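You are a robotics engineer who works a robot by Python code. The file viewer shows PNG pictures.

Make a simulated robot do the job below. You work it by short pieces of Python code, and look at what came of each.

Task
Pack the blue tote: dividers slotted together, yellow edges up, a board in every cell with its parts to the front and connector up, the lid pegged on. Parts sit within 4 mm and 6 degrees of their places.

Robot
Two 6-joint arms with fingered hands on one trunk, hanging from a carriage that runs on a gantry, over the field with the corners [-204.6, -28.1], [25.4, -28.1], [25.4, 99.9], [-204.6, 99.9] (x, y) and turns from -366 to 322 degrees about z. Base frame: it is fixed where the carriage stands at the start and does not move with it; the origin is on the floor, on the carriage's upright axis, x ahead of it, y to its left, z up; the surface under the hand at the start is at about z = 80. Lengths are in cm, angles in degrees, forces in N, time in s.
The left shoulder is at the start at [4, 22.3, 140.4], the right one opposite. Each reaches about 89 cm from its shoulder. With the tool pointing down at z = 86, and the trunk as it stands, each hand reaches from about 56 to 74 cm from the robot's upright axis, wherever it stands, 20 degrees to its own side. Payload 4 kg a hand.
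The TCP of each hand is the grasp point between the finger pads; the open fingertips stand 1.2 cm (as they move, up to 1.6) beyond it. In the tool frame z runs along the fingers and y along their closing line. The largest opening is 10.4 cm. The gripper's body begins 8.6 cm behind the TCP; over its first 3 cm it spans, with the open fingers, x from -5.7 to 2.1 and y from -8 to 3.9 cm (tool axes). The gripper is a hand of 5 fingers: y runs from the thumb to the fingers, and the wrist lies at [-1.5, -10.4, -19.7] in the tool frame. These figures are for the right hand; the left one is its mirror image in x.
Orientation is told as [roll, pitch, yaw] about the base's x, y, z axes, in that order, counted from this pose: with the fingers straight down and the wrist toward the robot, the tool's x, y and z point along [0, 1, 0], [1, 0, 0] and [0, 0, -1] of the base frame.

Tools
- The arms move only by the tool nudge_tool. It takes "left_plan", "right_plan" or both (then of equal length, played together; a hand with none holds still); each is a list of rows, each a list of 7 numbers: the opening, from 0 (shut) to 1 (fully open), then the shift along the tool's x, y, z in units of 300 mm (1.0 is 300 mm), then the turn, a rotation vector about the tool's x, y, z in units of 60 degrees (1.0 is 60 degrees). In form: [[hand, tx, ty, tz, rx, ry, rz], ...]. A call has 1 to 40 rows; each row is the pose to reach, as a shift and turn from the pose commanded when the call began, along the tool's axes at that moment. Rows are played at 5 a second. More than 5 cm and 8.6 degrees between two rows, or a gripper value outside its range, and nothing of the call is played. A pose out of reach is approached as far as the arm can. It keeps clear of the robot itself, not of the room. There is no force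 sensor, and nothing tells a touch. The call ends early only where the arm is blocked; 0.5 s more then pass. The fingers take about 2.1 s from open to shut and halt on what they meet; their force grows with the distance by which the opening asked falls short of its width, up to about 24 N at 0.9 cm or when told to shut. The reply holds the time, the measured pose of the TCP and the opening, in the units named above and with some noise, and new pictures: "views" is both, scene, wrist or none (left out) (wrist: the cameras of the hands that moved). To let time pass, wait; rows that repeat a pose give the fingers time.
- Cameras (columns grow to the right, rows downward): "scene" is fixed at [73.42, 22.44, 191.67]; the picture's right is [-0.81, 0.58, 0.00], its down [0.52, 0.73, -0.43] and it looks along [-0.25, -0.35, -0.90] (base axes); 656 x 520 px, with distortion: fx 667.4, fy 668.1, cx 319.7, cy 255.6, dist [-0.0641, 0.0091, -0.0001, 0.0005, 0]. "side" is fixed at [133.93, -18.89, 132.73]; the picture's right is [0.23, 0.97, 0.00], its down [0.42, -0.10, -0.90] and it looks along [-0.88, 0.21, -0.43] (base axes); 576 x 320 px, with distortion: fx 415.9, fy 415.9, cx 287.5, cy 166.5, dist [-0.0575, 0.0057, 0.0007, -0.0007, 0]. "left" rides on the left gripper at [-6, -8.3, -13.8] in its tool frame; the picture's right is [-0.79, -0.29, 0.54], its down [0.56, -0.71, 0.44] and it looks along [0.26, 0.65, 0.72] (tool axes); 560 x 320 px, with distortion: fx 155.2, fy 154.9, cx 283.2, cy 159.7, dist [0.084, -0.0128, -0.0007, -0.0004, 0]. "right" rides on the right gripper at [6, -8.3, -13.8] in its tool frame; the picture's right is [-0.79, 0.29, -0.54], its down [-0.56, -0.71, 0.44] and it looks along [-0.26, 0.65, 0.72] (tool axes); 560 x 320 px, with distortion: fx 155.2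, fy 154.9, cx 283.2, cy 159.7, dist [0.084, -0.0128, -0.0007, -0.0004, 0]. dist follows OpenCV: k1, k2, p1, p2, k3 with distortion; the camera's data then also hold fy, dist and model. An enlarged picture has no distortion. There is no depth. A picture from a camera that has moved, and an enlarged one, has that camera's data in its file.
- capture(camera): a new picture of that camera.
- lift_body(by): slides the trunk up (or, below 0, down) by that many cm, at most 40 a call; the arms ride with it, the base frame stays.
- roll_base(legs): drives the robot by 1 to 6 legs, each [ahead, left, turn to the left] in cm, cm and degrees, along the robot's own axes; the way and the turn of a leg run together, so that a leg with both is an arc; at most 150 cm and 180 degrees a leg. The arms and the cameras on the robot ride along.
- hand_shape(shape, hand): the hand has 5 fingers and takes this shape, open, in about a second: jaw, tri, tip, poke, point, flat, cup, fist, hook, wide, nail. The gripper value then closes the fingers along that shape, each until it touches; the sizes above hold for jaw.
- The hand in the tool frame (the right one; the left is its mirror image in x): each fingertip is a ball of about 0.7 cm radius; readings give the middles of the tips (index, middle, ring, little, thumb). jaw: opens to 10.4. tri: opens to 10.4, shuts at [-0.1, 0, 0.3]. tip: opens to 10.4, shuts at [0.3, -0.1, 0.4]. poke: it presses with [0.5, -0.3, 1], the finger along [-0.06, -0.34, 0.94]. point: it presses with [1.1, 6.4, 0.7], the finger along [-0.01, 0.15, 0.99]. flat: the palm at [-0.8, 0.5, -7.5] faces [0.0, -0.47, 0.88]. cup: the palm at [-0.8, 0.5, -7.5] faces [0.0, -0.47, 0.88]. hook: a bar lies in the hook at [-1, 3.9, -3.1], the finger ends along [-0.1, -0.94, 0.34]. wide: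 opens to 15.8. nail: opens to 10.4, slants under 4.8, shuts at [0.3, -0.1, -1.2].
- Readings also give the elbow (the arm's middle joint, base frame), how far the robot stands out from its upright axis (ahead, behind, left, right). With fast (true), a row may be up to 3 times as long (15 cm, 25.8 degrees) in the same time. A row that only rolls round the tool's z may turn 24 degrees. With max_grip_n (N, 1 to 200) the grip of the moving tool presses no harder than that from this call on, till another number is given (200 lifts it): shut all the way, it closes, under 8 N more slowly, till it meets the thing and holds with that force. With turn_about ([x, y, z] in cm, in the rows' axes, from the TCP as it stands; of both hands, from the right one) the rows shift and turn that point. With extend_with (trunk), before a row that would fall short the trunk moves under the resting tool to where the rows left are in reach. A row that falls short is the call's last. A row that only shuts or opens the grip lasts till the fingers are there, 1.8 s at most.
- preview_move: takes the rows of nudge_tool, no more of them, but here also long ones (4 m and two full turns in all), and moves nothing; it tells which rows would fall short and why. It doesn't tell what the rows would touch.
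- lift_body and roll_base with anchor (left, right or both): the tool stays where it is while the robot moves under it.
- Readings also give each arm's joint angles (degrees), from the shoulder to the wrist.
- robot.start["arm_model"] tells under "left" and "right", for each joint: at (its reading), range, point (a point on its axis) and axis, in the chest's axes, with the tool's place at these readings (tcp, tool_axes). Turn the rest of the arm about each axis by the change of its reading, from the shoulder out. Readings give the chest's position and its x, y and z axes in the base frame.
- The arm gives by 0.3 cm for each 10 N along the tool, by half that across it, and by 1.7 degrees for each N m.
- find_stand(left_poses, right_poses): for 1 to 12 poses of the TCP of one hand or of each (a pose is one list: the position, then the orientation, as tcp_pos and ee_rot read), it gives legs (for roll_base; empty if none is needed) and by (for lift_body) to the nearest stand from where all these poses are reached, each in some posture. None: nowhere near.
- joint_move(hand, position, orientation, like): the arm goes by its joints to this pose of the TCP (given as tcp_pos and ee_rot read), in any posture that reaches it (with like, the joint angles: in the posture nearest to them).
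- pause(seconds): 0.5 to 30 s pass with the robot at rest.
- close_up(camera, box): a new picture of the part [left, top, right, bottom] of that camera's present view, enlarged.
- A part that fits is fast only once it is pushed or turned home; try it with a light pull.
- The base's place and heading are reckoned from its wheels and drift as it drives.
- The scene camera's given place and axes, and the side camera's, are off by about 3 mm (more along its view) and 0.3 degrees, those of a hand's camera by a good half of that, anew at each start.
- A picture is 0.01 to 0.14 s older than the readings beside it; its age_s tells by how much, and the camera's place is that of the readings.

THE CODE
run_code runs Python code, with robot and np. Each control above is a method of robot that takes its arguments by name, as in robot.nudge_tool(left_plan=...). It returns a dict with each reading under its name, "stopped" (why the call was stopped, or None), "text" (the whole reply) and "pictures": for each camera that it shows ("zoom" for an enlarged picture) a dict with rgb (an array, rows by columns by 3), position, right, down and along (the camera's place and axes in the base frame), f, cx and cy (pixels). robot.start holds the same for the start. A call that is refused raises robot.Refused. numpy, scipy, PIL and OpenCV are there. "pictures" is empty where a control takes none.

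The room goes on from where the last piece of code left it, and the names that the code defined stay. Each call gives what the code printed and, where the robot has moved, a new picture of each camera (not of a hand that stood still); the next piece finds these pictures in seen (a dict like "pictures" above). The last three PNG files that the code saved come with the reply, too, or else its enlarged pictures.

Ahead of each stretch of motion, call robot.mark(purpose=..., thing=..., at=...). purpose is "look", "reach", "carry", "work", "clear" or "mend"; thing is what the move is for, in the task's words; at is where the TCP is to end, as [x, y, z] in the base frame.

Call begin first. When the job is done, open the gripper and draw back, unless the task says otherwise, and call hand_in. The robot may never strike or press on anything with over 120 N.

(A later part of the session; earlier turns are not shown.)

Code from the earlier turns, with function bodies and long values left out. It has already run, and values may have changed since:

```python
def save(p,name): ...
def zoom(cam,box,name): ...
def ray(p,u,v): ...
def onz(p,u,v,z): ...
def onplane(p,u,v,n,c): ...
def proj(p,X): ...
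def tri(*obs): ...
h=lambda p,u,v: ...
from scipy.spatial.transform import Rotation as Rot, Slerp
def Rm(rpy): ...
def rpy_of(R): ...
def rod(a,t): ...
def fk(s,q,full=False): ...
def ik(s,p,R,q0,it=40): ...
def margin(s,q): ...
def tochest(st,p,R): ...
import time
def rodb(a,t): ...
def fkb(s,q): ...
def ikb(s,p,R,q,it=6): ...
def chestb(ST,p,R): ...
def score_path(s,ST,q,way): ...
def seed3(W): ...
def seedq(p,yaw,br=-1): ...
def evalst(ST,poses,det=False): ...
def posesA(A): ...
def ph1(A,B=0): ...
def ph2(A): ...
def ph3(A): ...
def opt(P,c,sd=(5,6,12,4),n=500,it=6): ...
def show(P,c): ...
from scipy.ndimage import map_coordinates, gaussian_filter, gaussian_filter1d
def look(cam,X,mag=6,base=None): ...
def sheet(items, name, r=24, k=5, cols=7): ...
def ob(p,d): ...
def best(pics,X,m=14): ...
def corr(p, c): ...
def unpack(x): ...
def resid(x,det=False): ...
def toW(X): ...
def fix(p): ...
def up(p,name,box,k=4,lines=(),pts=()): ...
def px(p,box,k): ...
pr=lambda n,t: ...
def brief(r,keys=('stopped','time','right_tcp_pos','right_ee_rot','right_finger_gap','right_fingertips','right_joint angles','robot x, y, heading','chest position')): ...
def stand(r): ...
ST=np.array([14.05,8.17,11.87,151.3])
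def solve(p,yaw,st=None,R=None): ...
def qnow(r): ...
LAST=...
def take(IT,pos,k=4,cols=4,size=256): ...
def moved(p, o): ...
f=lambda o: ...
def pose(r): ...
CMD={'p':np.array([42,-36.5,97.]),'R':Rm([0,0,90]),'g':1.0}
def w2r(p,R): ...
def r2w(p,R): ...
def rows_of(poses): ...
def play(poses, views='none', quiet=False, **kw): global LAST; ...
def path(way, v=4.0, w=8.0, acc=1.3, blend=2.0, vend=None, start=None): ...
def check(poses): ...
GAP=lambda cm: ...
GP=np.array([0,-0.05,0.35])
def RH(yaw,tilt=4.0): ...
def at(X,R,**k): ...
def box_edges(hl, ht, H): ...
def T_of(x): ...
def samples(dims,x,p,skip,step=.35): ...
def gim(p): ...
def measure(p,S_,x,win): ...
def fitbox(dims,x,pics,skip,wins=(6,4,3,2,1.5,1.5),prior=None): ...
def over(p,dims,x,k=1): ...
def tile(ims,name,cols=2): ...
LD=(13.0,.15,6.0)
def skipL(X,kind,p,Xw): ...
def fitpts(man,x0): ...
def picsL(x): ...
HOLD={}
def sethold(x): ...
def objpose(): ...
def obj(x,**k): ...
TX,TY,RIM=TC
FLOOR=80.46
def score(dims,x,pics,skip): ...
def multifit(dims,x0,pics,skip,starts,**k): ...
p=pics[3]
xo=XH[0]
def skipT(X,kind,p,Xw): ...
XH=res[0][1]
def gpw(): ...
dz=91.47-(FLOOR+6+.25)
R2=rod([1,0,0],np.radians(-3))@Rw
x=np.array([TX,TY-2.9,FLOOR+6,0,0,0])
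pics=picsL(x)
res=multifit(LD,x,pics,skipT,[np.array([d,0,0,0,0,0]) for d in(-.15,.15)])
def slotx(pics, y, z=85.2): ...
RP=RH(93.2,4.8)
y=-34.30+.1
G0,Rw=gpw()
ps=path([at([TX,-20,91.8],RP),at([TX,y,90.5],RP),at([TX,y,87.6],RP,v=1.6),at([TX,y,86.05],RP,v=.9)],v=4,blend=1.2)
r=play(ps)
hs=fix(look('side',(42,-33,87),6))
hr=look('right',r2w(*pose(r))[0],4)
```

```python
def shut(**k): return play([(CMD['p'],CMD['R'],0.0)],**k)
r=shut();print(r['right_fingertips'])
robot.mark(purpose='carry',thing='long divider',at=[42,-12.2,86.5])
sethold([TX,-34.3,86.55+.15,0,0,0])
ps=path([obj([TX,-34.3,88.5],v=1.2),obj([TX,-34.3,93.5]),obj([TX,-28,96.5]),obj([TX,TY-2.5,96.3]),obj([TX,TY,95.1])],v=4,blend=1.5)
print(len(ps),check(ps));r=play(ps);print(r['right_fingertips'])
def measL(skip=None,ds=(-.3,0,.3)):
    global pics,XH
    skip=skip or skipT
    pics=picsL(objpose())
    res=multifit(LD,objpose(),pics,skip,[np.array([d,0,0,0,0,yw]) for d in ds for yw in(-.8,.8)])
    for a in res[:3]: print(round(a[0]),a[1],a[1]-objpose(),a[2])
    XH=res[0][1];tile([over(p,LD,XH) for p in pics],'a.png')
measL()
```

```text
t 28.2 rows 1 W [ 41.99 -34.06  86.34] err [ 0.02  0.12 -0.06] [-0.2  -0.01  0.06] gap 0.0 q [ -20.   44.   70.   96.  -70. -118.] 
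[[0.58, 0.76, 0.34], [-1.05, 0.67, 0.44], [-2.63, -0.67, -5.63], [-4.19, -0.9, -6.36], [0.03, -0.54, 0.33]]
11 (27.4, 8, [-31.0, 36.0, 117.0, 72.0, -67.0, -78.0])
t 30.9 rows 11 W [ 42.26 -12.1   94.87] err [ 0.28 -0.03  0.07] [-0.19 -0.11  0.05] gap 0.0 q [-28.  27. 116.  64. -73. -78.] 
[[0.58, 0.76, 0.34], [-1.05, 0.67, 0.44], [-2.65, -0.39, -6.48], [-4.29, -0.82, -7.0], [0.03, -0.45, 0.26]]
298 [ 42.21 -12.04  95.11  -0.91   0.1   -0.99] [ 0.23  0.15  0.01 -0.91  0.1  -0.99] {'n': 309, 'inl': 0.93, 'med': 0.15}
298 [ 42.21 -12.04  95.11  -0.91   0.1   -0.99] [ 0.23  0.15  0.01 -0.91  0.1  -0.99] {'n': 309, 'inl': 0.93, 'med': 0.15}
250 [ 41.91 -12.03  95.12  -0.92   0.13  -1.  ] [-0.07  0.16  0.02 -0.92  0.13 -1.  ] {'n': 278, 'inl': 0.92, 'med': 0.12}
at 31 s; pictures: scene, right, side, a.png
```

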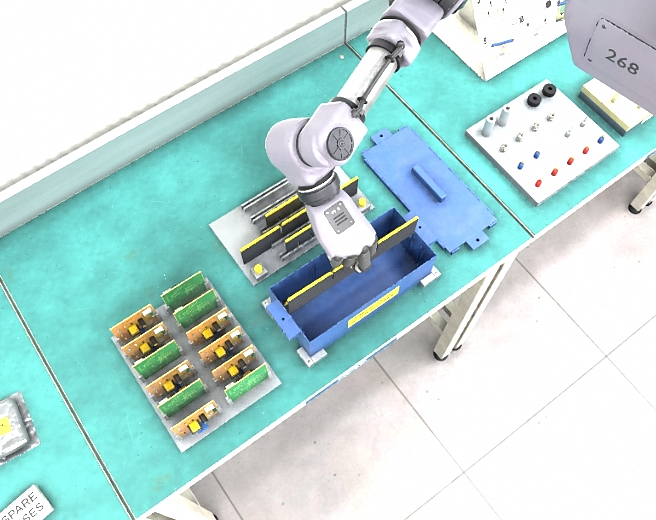

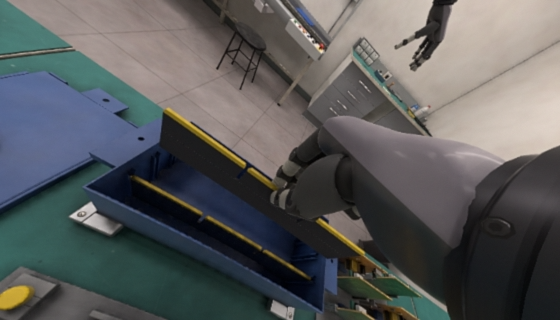

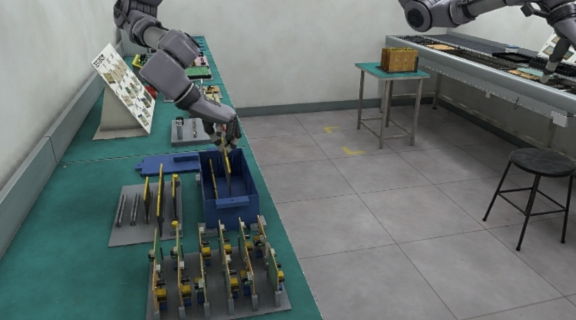

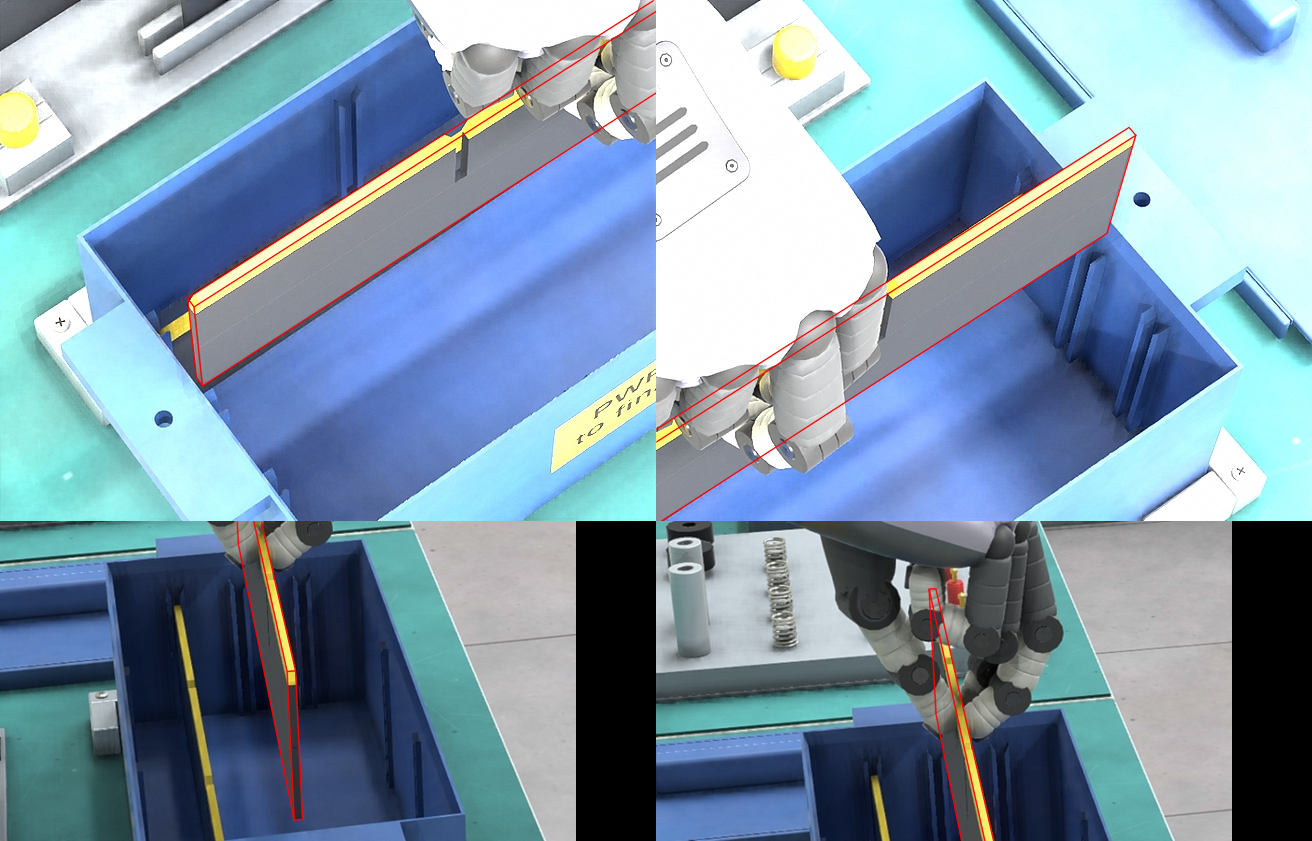

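```python
def sethold(x,w=0.7):
    p,R=pose(LAST);pw,Rw=r2w(CMD['p']+w*(p-CMD['p']),CMD['R']);t,R=T_of(np.array(x,float));HOLD.update(t=Rw.T@(t-pw),R=Rw.T@R)
sethold(XH)
ps=path([obj([TX,TY+.05,94.8],v=.5),obj([TX,TY+.05,91.8],v=.9)],v=1.0,blend=.15)
print(len(ps),check(ps));r=play(ps);measL()
```

```text
5 (29.6, 0, [-28.0, 28.0, 114.0, 66.0, -73.0, -80.0])
t 32.1 rows 5 W [ 41.88 -12.2   91.48] err [-0.07 -0.02 -0.05] [-0.21  0.15  0.07] gap 0.0 q [-26.  24. 109.  65. -73. -85.] 
268 [ 42.03 -12.24  91.86  -0.     0.27   0.  ] [ 0.05 -0.1   0.06 -0.    0.27  0.  ] {'n': 270, 'inl': 0.95, 'med': 0.11}
268 [ 42.03 -12.24  91.86  -0.     0.27   0.  ] [ 0.05 -0.1   0.06 -0.    0.27  0.  ] {'n': 270, 'inl': 0.95, 'med': 0.11}
248 [ 41.84 -12.24  91.87  -0.03   0.34  -0.02] [-0.14 -0.1   0.07 -0.03  0.34 -0.02] {'n': 271, 'inl': 0.91, 'med': 0.13}
at 32 s; pictures: scene, right, side, a.png
```

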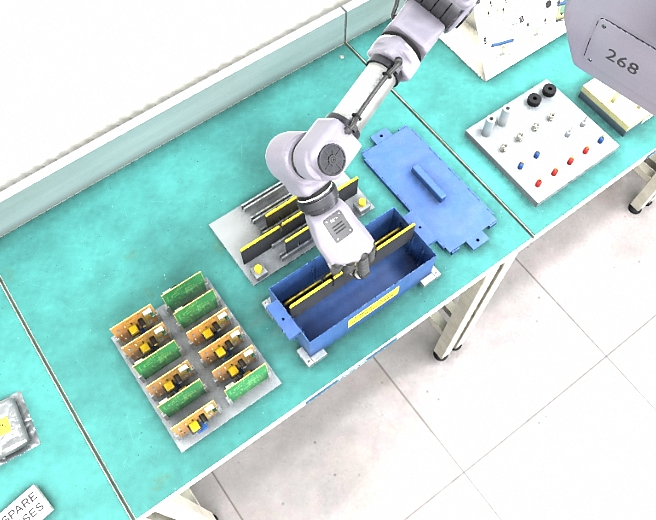

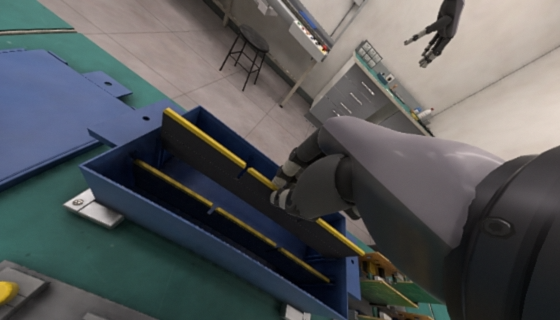

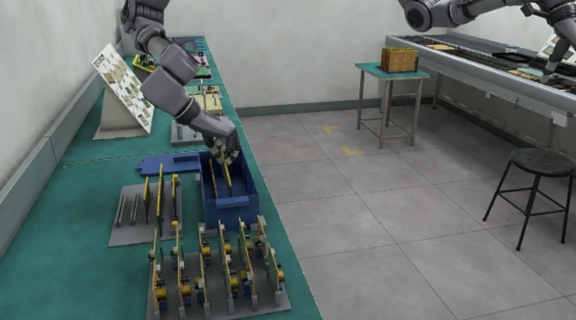

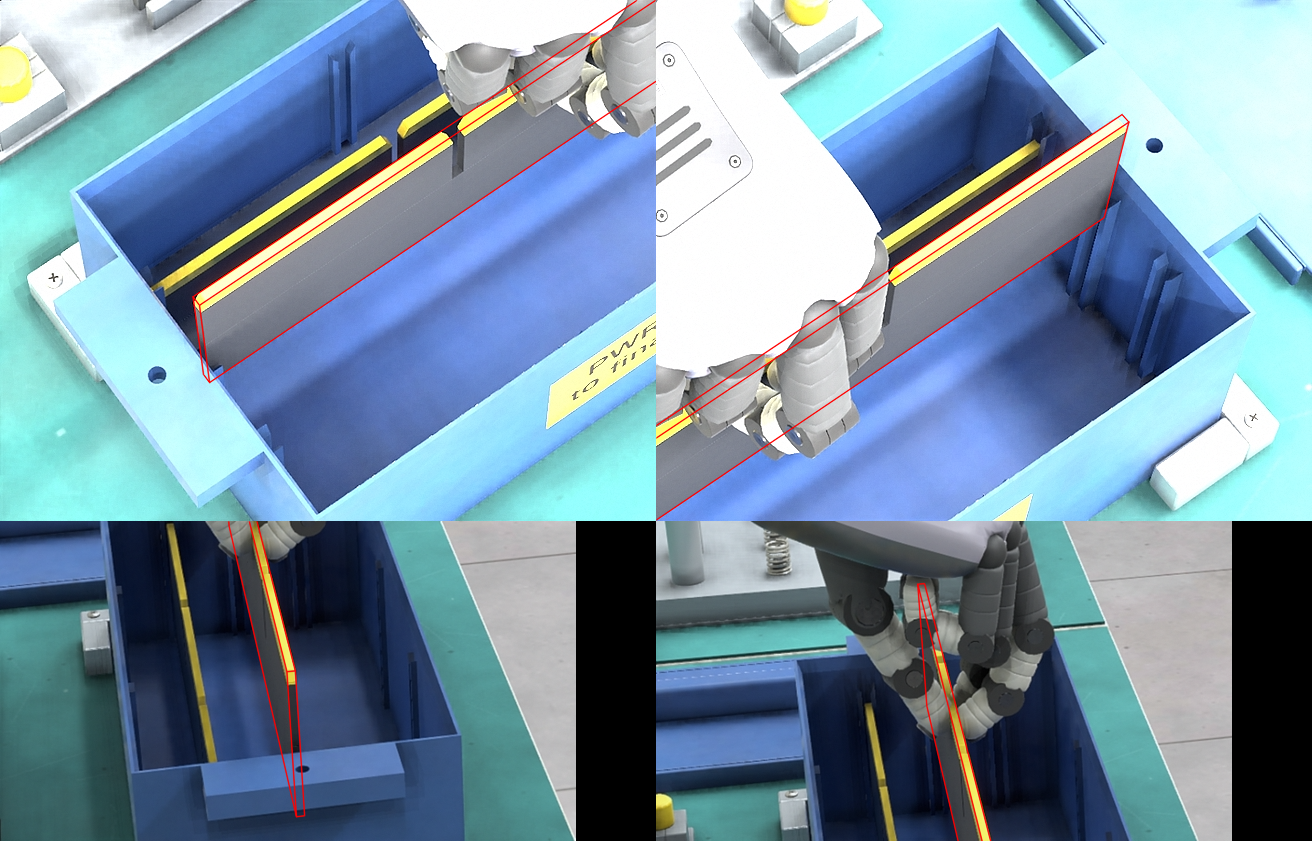

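```python
G0,Rw=gpw();dz=91.86-(FLOOR+6+.1)
ps=path([at(G0+[-.04,.04,-dz+1.2],Rw),at(G0+[-.04,.04,-dz],Rw,v=.8)],v=1.3,blend=.4)
print(len(ps),check(ps));r=play(ps)
robot.mark(purpose='clear',thing='long divider',at=[42,-12,91.5])
def release(up_=5.5,gap=.95,dy=0,vend=1.5):
    G0,Rw=gpw()
    ps=[(CMD['p'],CMD['R'],GAP(gap))]
    return ps+path([at(G0+[0,dy,2],Rw,v=1.5),at(G0+[0,0,up_],Rw)],v=3,start=dict(CMD,g=GAP(gap)),vend=vend)
r=play(release())
x=np.array([TX,TY,FLOOR+6,0,0,0]);pics=picsL(x);res=multifit(LD,x,pics,skipT,[np.zeros(6)]);print(res[0]);print(slotx(pics,res[0][1][1]+.15))
tile([over(p,LD,res[0][1]) for p in pics],'a.png')
show([[42,-27.9,86,-87],[42,-27.9,95,-87],[42,-9.3,96,-87],[42,-9.3,95,-87],[42,-9.3,86,-87],[42,-20,92,0],[42,-15,92,45],[42,-24,92,-45]],ST)
```

```text
5 (38.0, 0, [-25.0, 23.0, 106.0, 65.0, -73.0, -87.0])
t 33.5 rows 5 W [ 41.79 -12.18  86.33] err [-0.12 -0.04  0.1 ] [-0.3   0.04  0.06] gap 0.0 q [-22.  19.  97.  63. -72. -94.] 
t 35.8 rows 5 W [ 41.79 -11.97  91.71] err [-0.12  0.17 -0.02] [-0.4   0.03 -0.04] gap 0.92 q [-26.  24. 110.  64. -73. -84.] 
(np.float64(174.34107205831768), array([ 41.98, -12.14,  86.43,  -0.02,  -0.1 ,   0.02]), {'n': 196, 'inl': 0.95, 'med': 0.15})
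[[-0.33, -0.29, -0.12, -0.08, 0.06, 0.1], [-0.32, -0.28, 0.01, 0.06, 0.1, 0.4]]
[42, -27.9, 86, -87] [28.] [[-25.   5.  88. -33. -74. 113.]]
[42, -27.9, 95, -87] [28.] [[-30.   7. 109. -30. -87. 106.]]
[42, -9.3, 96, -87] [-6.] [[-25. -29. 101. -64. -80. 102.]]
[42, -9.3, 95, -87] [-5.] [[-24. -28.  99. -64. -80. 103.]]
[42, -9.3, 86, -87] [3.] [[-19. -20.  80. -59. -74. 118.]]
[42, -20, 92, 0] [22.] [[-44.  10. 111. -10. -32.  28.]]
[42, -15, 92, 45] [26.] [[-40.  18. 117.  36. -44. -36.]]
[42, -24, 92, -45] [27.] [[-39.   4. 106. -36. -53.  79.]]
at 36 s; pictures: scene, right, side, a.png
```

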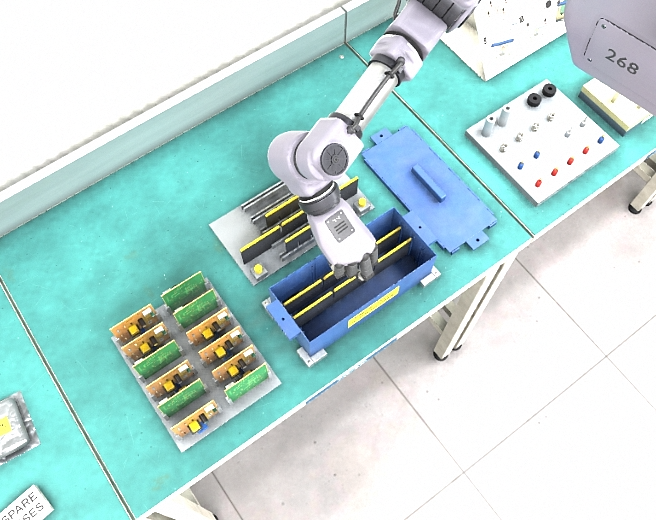

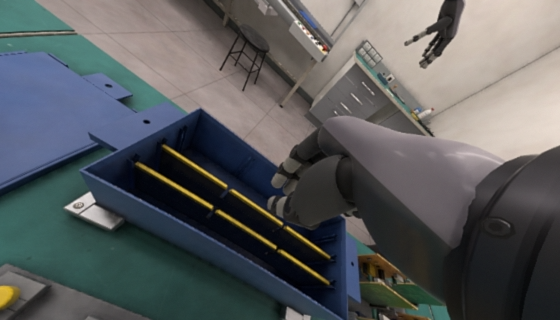

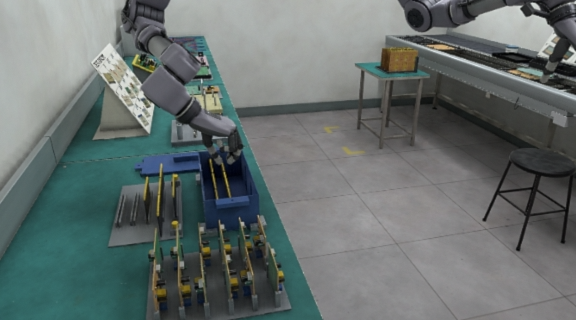

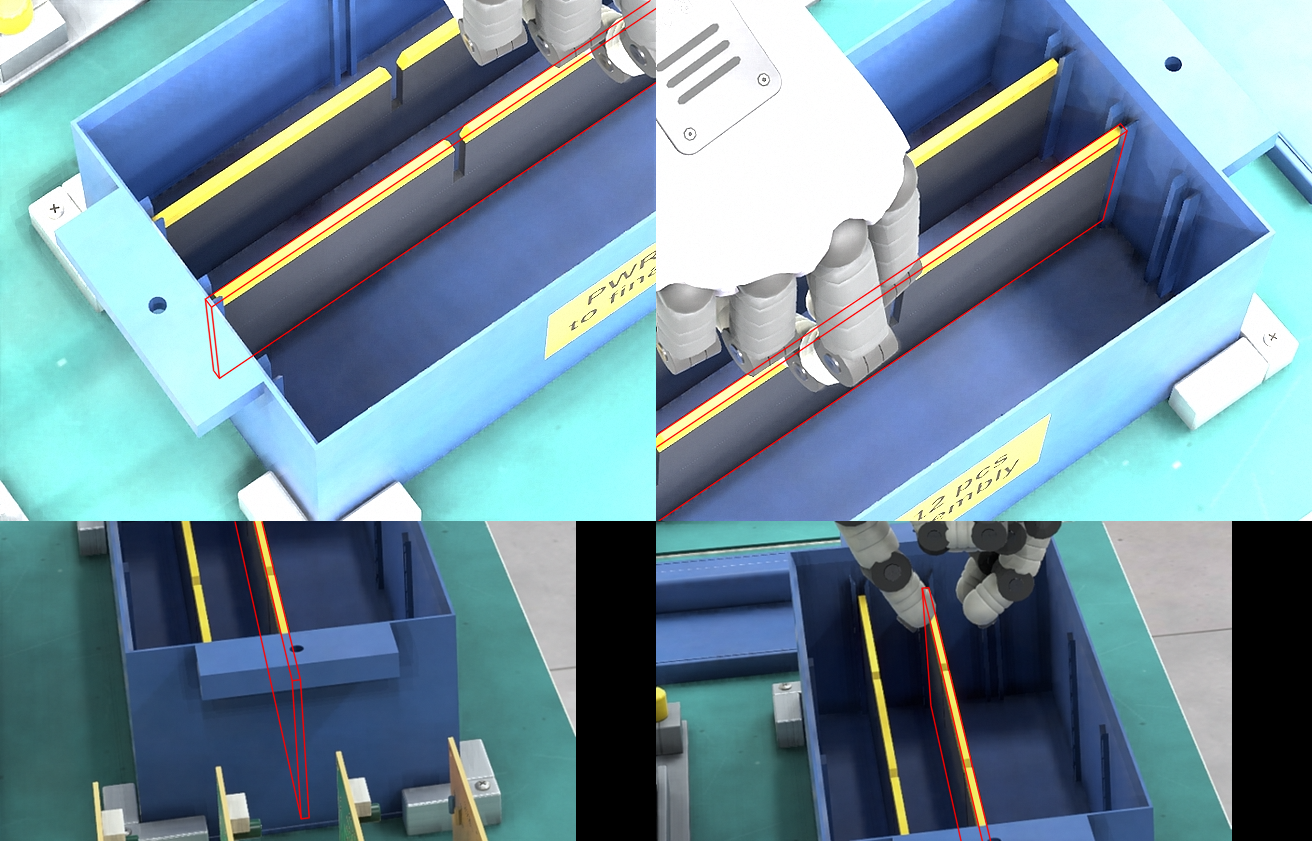

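```python
robot.mark(purpose='reach',thing='long divider',at=[42,-27.9,86.4])
RP=RH(93.8,4.8);y=-27.92-.05
ps=path([at([TX,-20,91.8],RP),at([TX,y,90.5],RP),at([TX,y,87.6],RP,v=1.6),at([TX,y,86.05],RP,v=.9)],v=4,blend=1.2)
print(len(ps),check(ps));r=play(ps)
hs=fix(look('side',(42,-28,87),6));up(hs,'a.png',(0,0,576,320),2)
```

```text
10 (35.4, 0, [-27.0, 27.0, 109.0, 67.0, -72.0, -85.0])
t 38.2 rows 10 W [ 41.91 -27.93  86.35] err [-0.07  0.02 -0.05] [ 0.01 -0.1  -0.05] gap 0.92 q [ -23.   40.   82.   89.  -67. -109.]
at 38 s; pictures: scene, right, side, a.png
```

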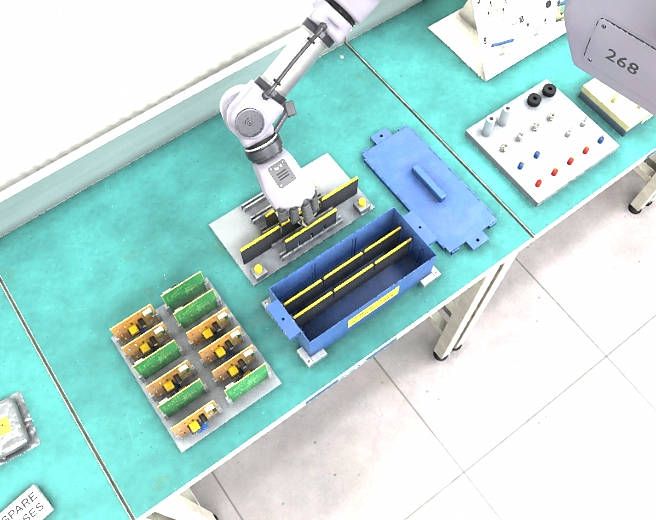

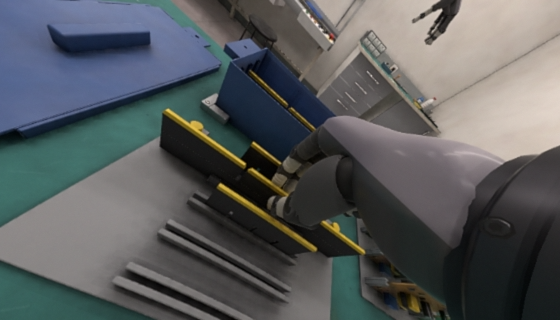

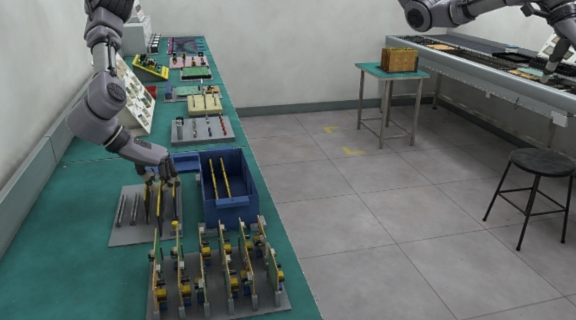

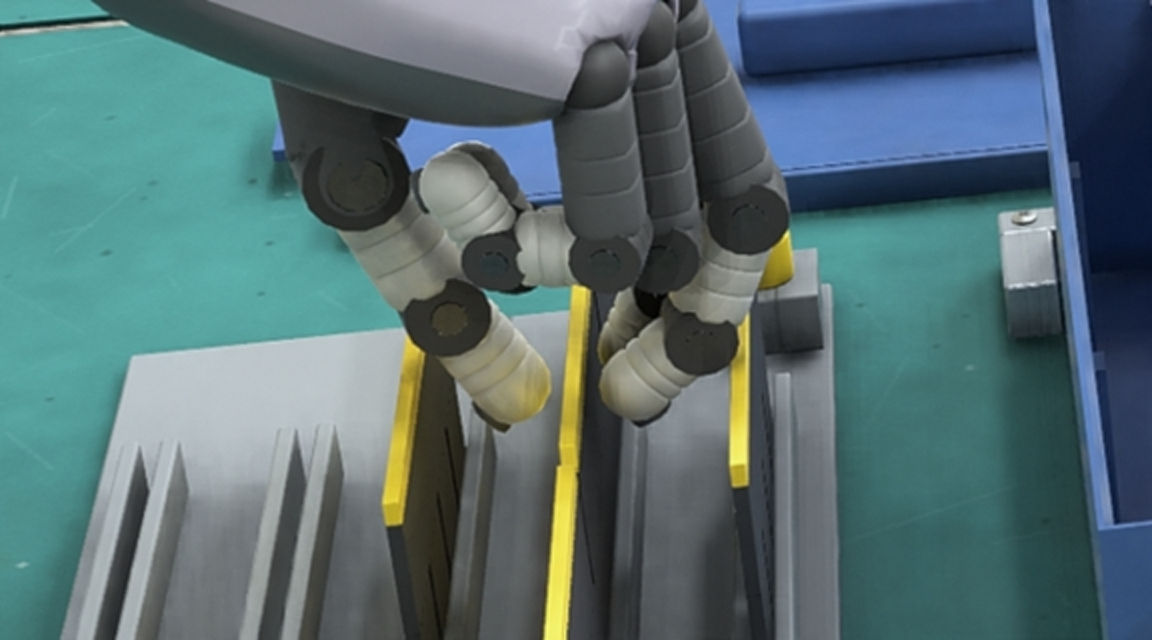

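```python
r=shut();print(r['right_fingertips'])
robot.mark(purpose='carry',thing='long divider',at=[42,-9.3,86.9])
sethold([TX,-27.92,86.55+.15,0,0,0])
ps=path([obj([TX,-27.92,88.5],v=1.2),obj([TX,-27.92,93.8]),obj([TX,-23.5,96.4]),obj([TX,TY+.5,96.3]),obj([TX-.1,TY+2.9,95.1])],v=4,blend=1.5)
print(len(ps),check(ps));r=play(ps);print(r['right_fingertips']);measL()
```

```text
t 39.1 rows 1 W [ 41.88 -27.94  86.35] err [-0.1   0.01 -0.05] [ 0.01 -0.1  -0.05] gap 0.0 q [ -23.   40.   82.   89.  -67. -109.] 
[[0.51, 0.79, 0.4], [-0.99, 0.74, 0.37], [-2.61, -0.7, -5.8], [-4.28, -0.98, -6.39], [0.06, -0.62, 0.25]]
10 (26.1, 7, [-29.0, 30.0, 118.0, 66.0, -72.0, -77.0])
t 41.6 rows 10 W [41.76 -9.29 94.94] err [-0.05  0.02  0.17] [ 0.01 -0.1  -0.05] gap 0.0 q [-27.  20. 118.  58. -78. -78.] 
[[0.6, 0.58, 0.4], [-0.98, 0.56, 0.31], [-2.72, -0.51, -6.6], [-4.34, -0.69, -7.12], [0.06, -0.62, 0.25]]
207 [41.89 -9.21 95.14 -2.74  0.38 -0.74] [ 0.01  0.08  0.04 -2.74  0.38 -0.74] {'n': 235, 'inl': 0.92, 'med': 0.12}
165 [41.92 -9.26 95.01 -2.05  0.37 -0.75] [ 0.04  0.03 -0.09 -2.05  0.37 -0.75] {'n': 201, 'inl': 0.85, 'med': 0.15}
159 [41.68 -9.35 94.72 -0.93  1.15 -1.03] [-0.2  -0.07 -0.38 -0.93  1.15 -1.03] {'n': 203, 'inl': 0.82, 'med': 0.3}
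at 42 s; pictures: scene, right, side, a.png
```

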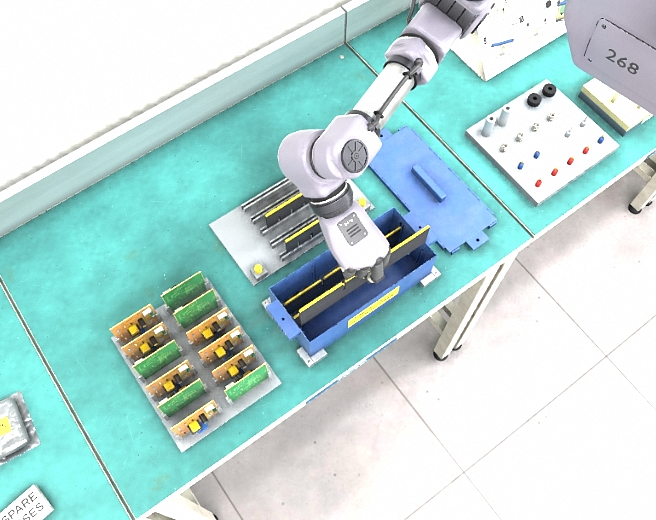

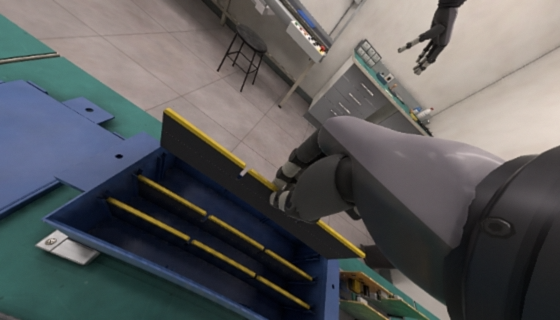

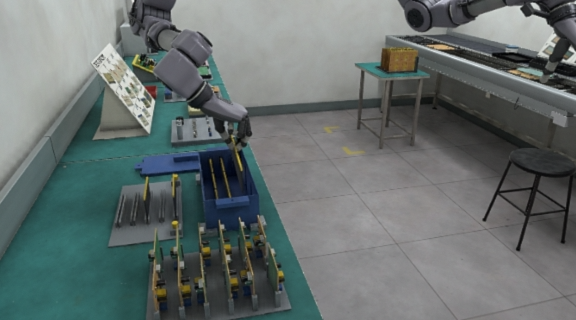

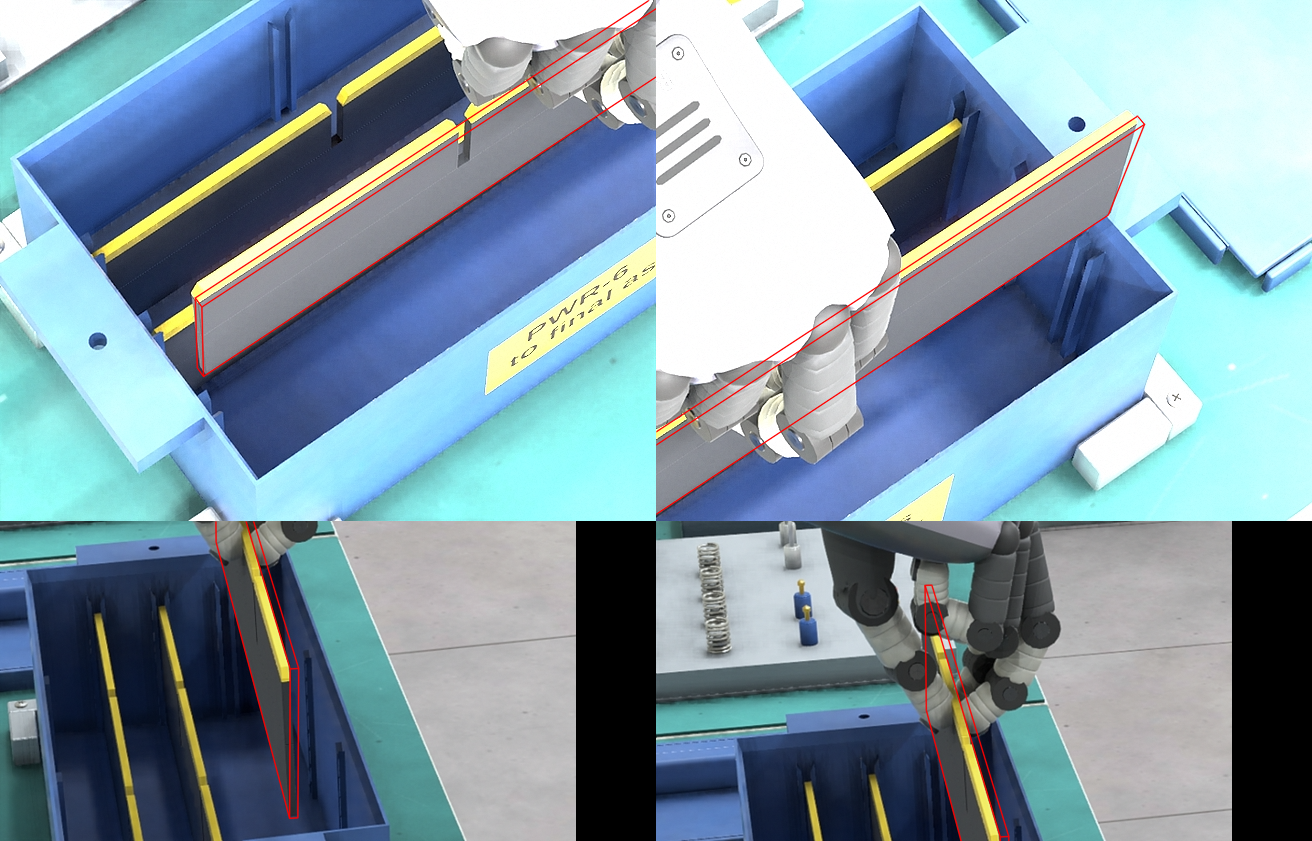

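```python
def refit(dims,skip,starts,x0=None,n=3):
    global XH
    x0=objpose() if x0 is None else x0
    res=multifit(dims,x0,pics,skip,starts)
    res2=multifit(dims,res[0][1],pics,skip,[np.array([d,0,0,0,0,0]) for d in(-.3,-.15,.15,.3)],wins=(3,2,1.5,1.5))
    res=sorted(res+res2,key=lambda a:-a[0])
    for a in res[:n]: print(round(a[0]),a[1],a[1]-x0,a[2])
    XH=res[0][1];tile([over(p,dims,XH) for p in pics],'a.png')
STL=[np.array([0,dy,0,ro,0,yw]) for dy in(-.3,0,.3) for yw in(-.8,.8) for ro in(-1.5,1.5)]
t0=time.time();refit(LD,skipT,STL);print(time.time()-t0)
```

```text
323 [41.81 -9.53 95.16  0.32  0.36 -0.75] [-0.08 -0.24  0.06  0.32  0.36 -0.75] {'n': 310, 'inl': 0.95, 'med': 0.1}
323 [41.81 -9.53 95.16  0.32  0.36 -0.75] [-0.08 -0.24  0.06  0.32  0.36 -0.75] {'n': 310, 'inl': 0.95, 'med': 0.1}
281 [41.62 -9.52 95.16  0.32  0.36 -0.75] [-0.26 -0.24  0.06  0.32  0.36 -0.75] {'n': 288, 'inl': 0.95, 'med': 0.12}
20.628697395324707
at 42 s; pictures: a.png
```

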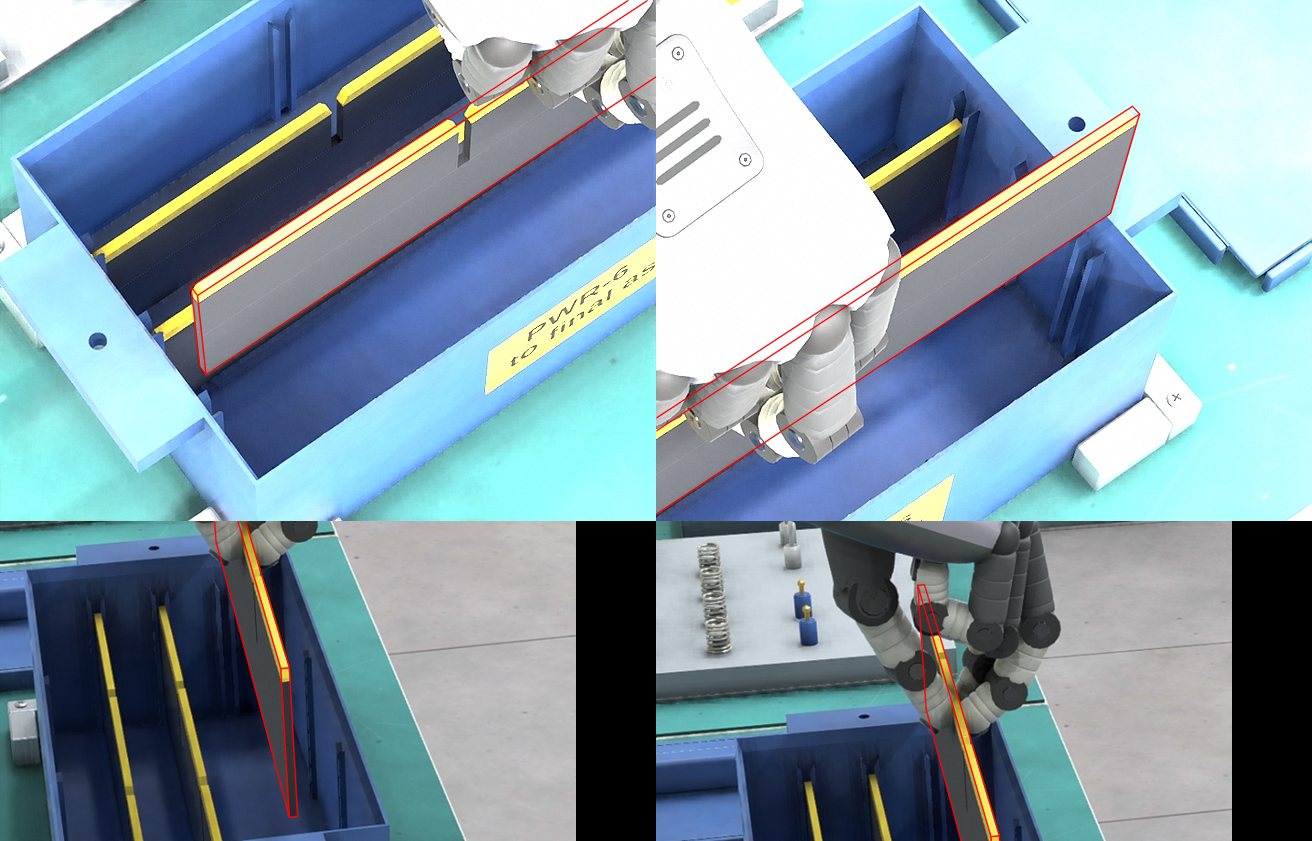

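```python
sethold(XH)
ps=path([obj([TX,TY+2.9,94.8],v=.5),obj([TX,TY+2.9,90.6],v=1.0)],v=1.0,blend=.15)
print(len(ps),check(ps));r=play(ps)
pics=picsL(objpose());refit(LD,skipT,[np.array([0,dy,0,0,0,0]) for dy in(-.2,0,.2)])
```

```text
6 (27.9, 0, [-26.0, 19.0, 116.0, 58.0, -79.0, -79.0])
t 43.1 rows 6 W [41.91 -9.   90.35] err [-0.04  0.06  0.02] [-0.16  0.02 -0.02] gap 0.0 q [-24.  16. 108.  56. -77. -86.] 
249 [42.01 -9.19 90.59 -0.92 -0.04  0.03] [ 0.03  0.1  -0.01 -0.92 -0.04  0.03] {'n': 258, 'inl': 0.96, 'med': 0.14}
249 [42.01 -9.19 90.59 -0.92 -0.04  0.03] [ 0.03  0.1  -0.01 -0.92 -0.04  0.03] {'n': 258, 'inl': 0.96, 'med': 0.14}
232 [41.8  -9.19 90.59 -0.92 -0.05  0.04] [-0.19  0.1  -0.01 -0.92 -0.05  0.04] {'n': 249, 'inl': 0.96, 'med': 0.14}
at 43 s; pictures: scene, right, side, a.png
```

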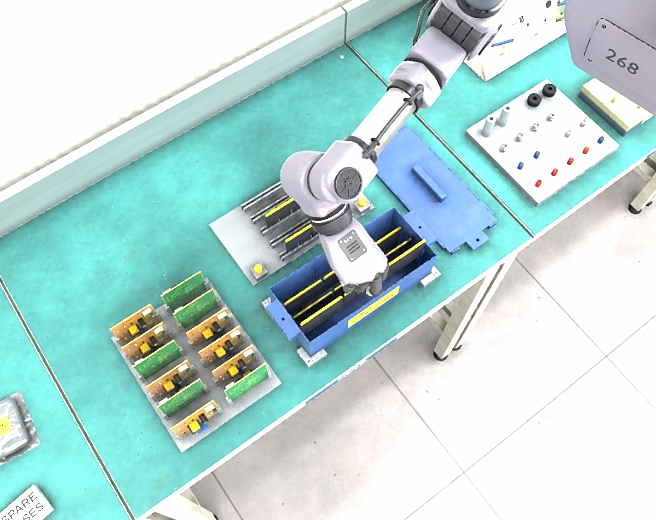

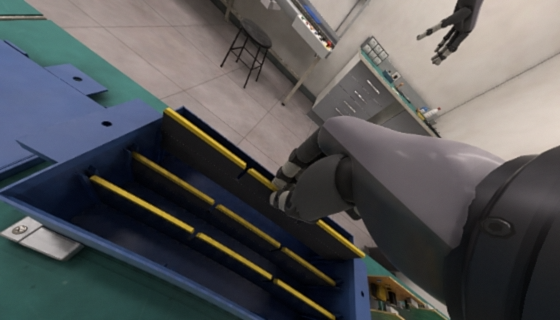

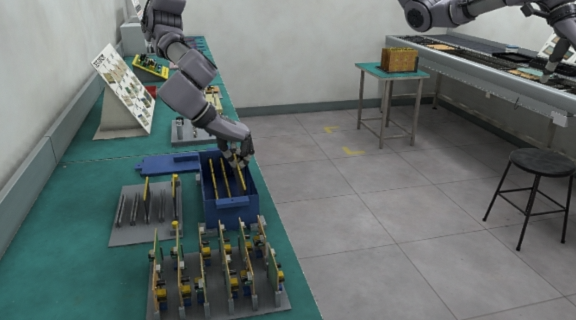

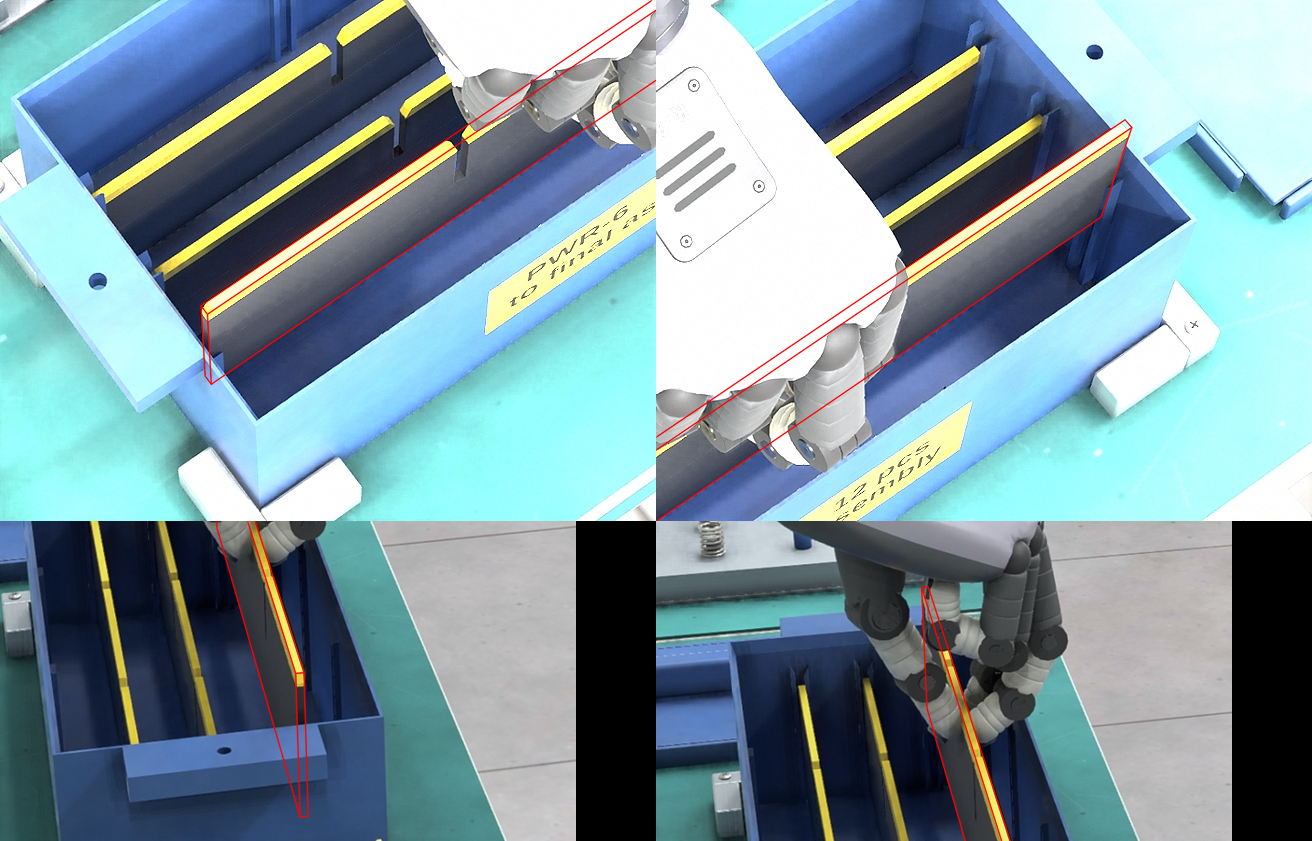

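```python
G0,Rw=gpw();R2=rod([1,0,0],np.radians(14))@Rw
ps=path([at(G0+[-.02,-.1,-.8],rod([1,0,0],np.radians(2))@Rw),at(G0+[-.02,-.12,-2.6],R2),at(G0+[-.02,-.12,-3.5],R2,v=.7)],v=1.2,w=5,blend=.4)
print(len(ps),check(ps));r=play(ps);print(r['right_fingertips'])
hs=fix(look('side',(42,-10,88),6));up(hs,'b.png',(0,0,576,320),2)
robot.mark(purpose='clear',thing='long divider',at=[42,-9.5,91.5])
r=play(release(up_=5,gap=.8,dy=-.1))
x=np.array([TX,TY+2.9,FLOOR+6,0,0,0]);pics=picsL(x);res=multifit(LD,x,pics,skipT,[np.zeros(6)]);print(res[0]);print(slotx(pics,res[0][1][1]+.15))
tile([over(p,LD,res[0][1]) for p in pics],'a.png')
```

```text
5 (39.9, 0, [-23.0, 18.0, 104.0, 61.0, -75.0, -89.0])
t 44.6 rows 5 W [41.86 -9.25 86.78] err [-0.07  0.01 -0.05] [-0.11 -0.01  0.25] gap 0.0 q [ -20.   21.   90.   80.  -72. -103.] 
[[0.59, 0.69, 0.35], [-0.94, 0.62, 0.41], [-2.72, -0.51, -6.6], [-4.34, -0.69, -7.12], [0.06, -0.62, 0.25]]
t 46.9 rows 5 W [41.69 -9.25 92.08] err [-0.24  0.01  0.25] [-0.11 -0.01  0.25] gap 0.83 q [-25.  26. 104.  81. -71. -94.] 
(np.float64(188.70519555943665), array([41.98, -9.26, 86.47, -0.08, -0.03, -0.05]), {'n': 193, 'inl': 1.0, 'med': 0.06})
[[-0.32, -0.07, -0.03, 0.01, 0.12], [-0.3, 0.04, 0.07, 0.15, 0.19, 0.27, 0.37, 0.42]]
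at 47 s; pictures: scene, right, side, b.png, a.png
```

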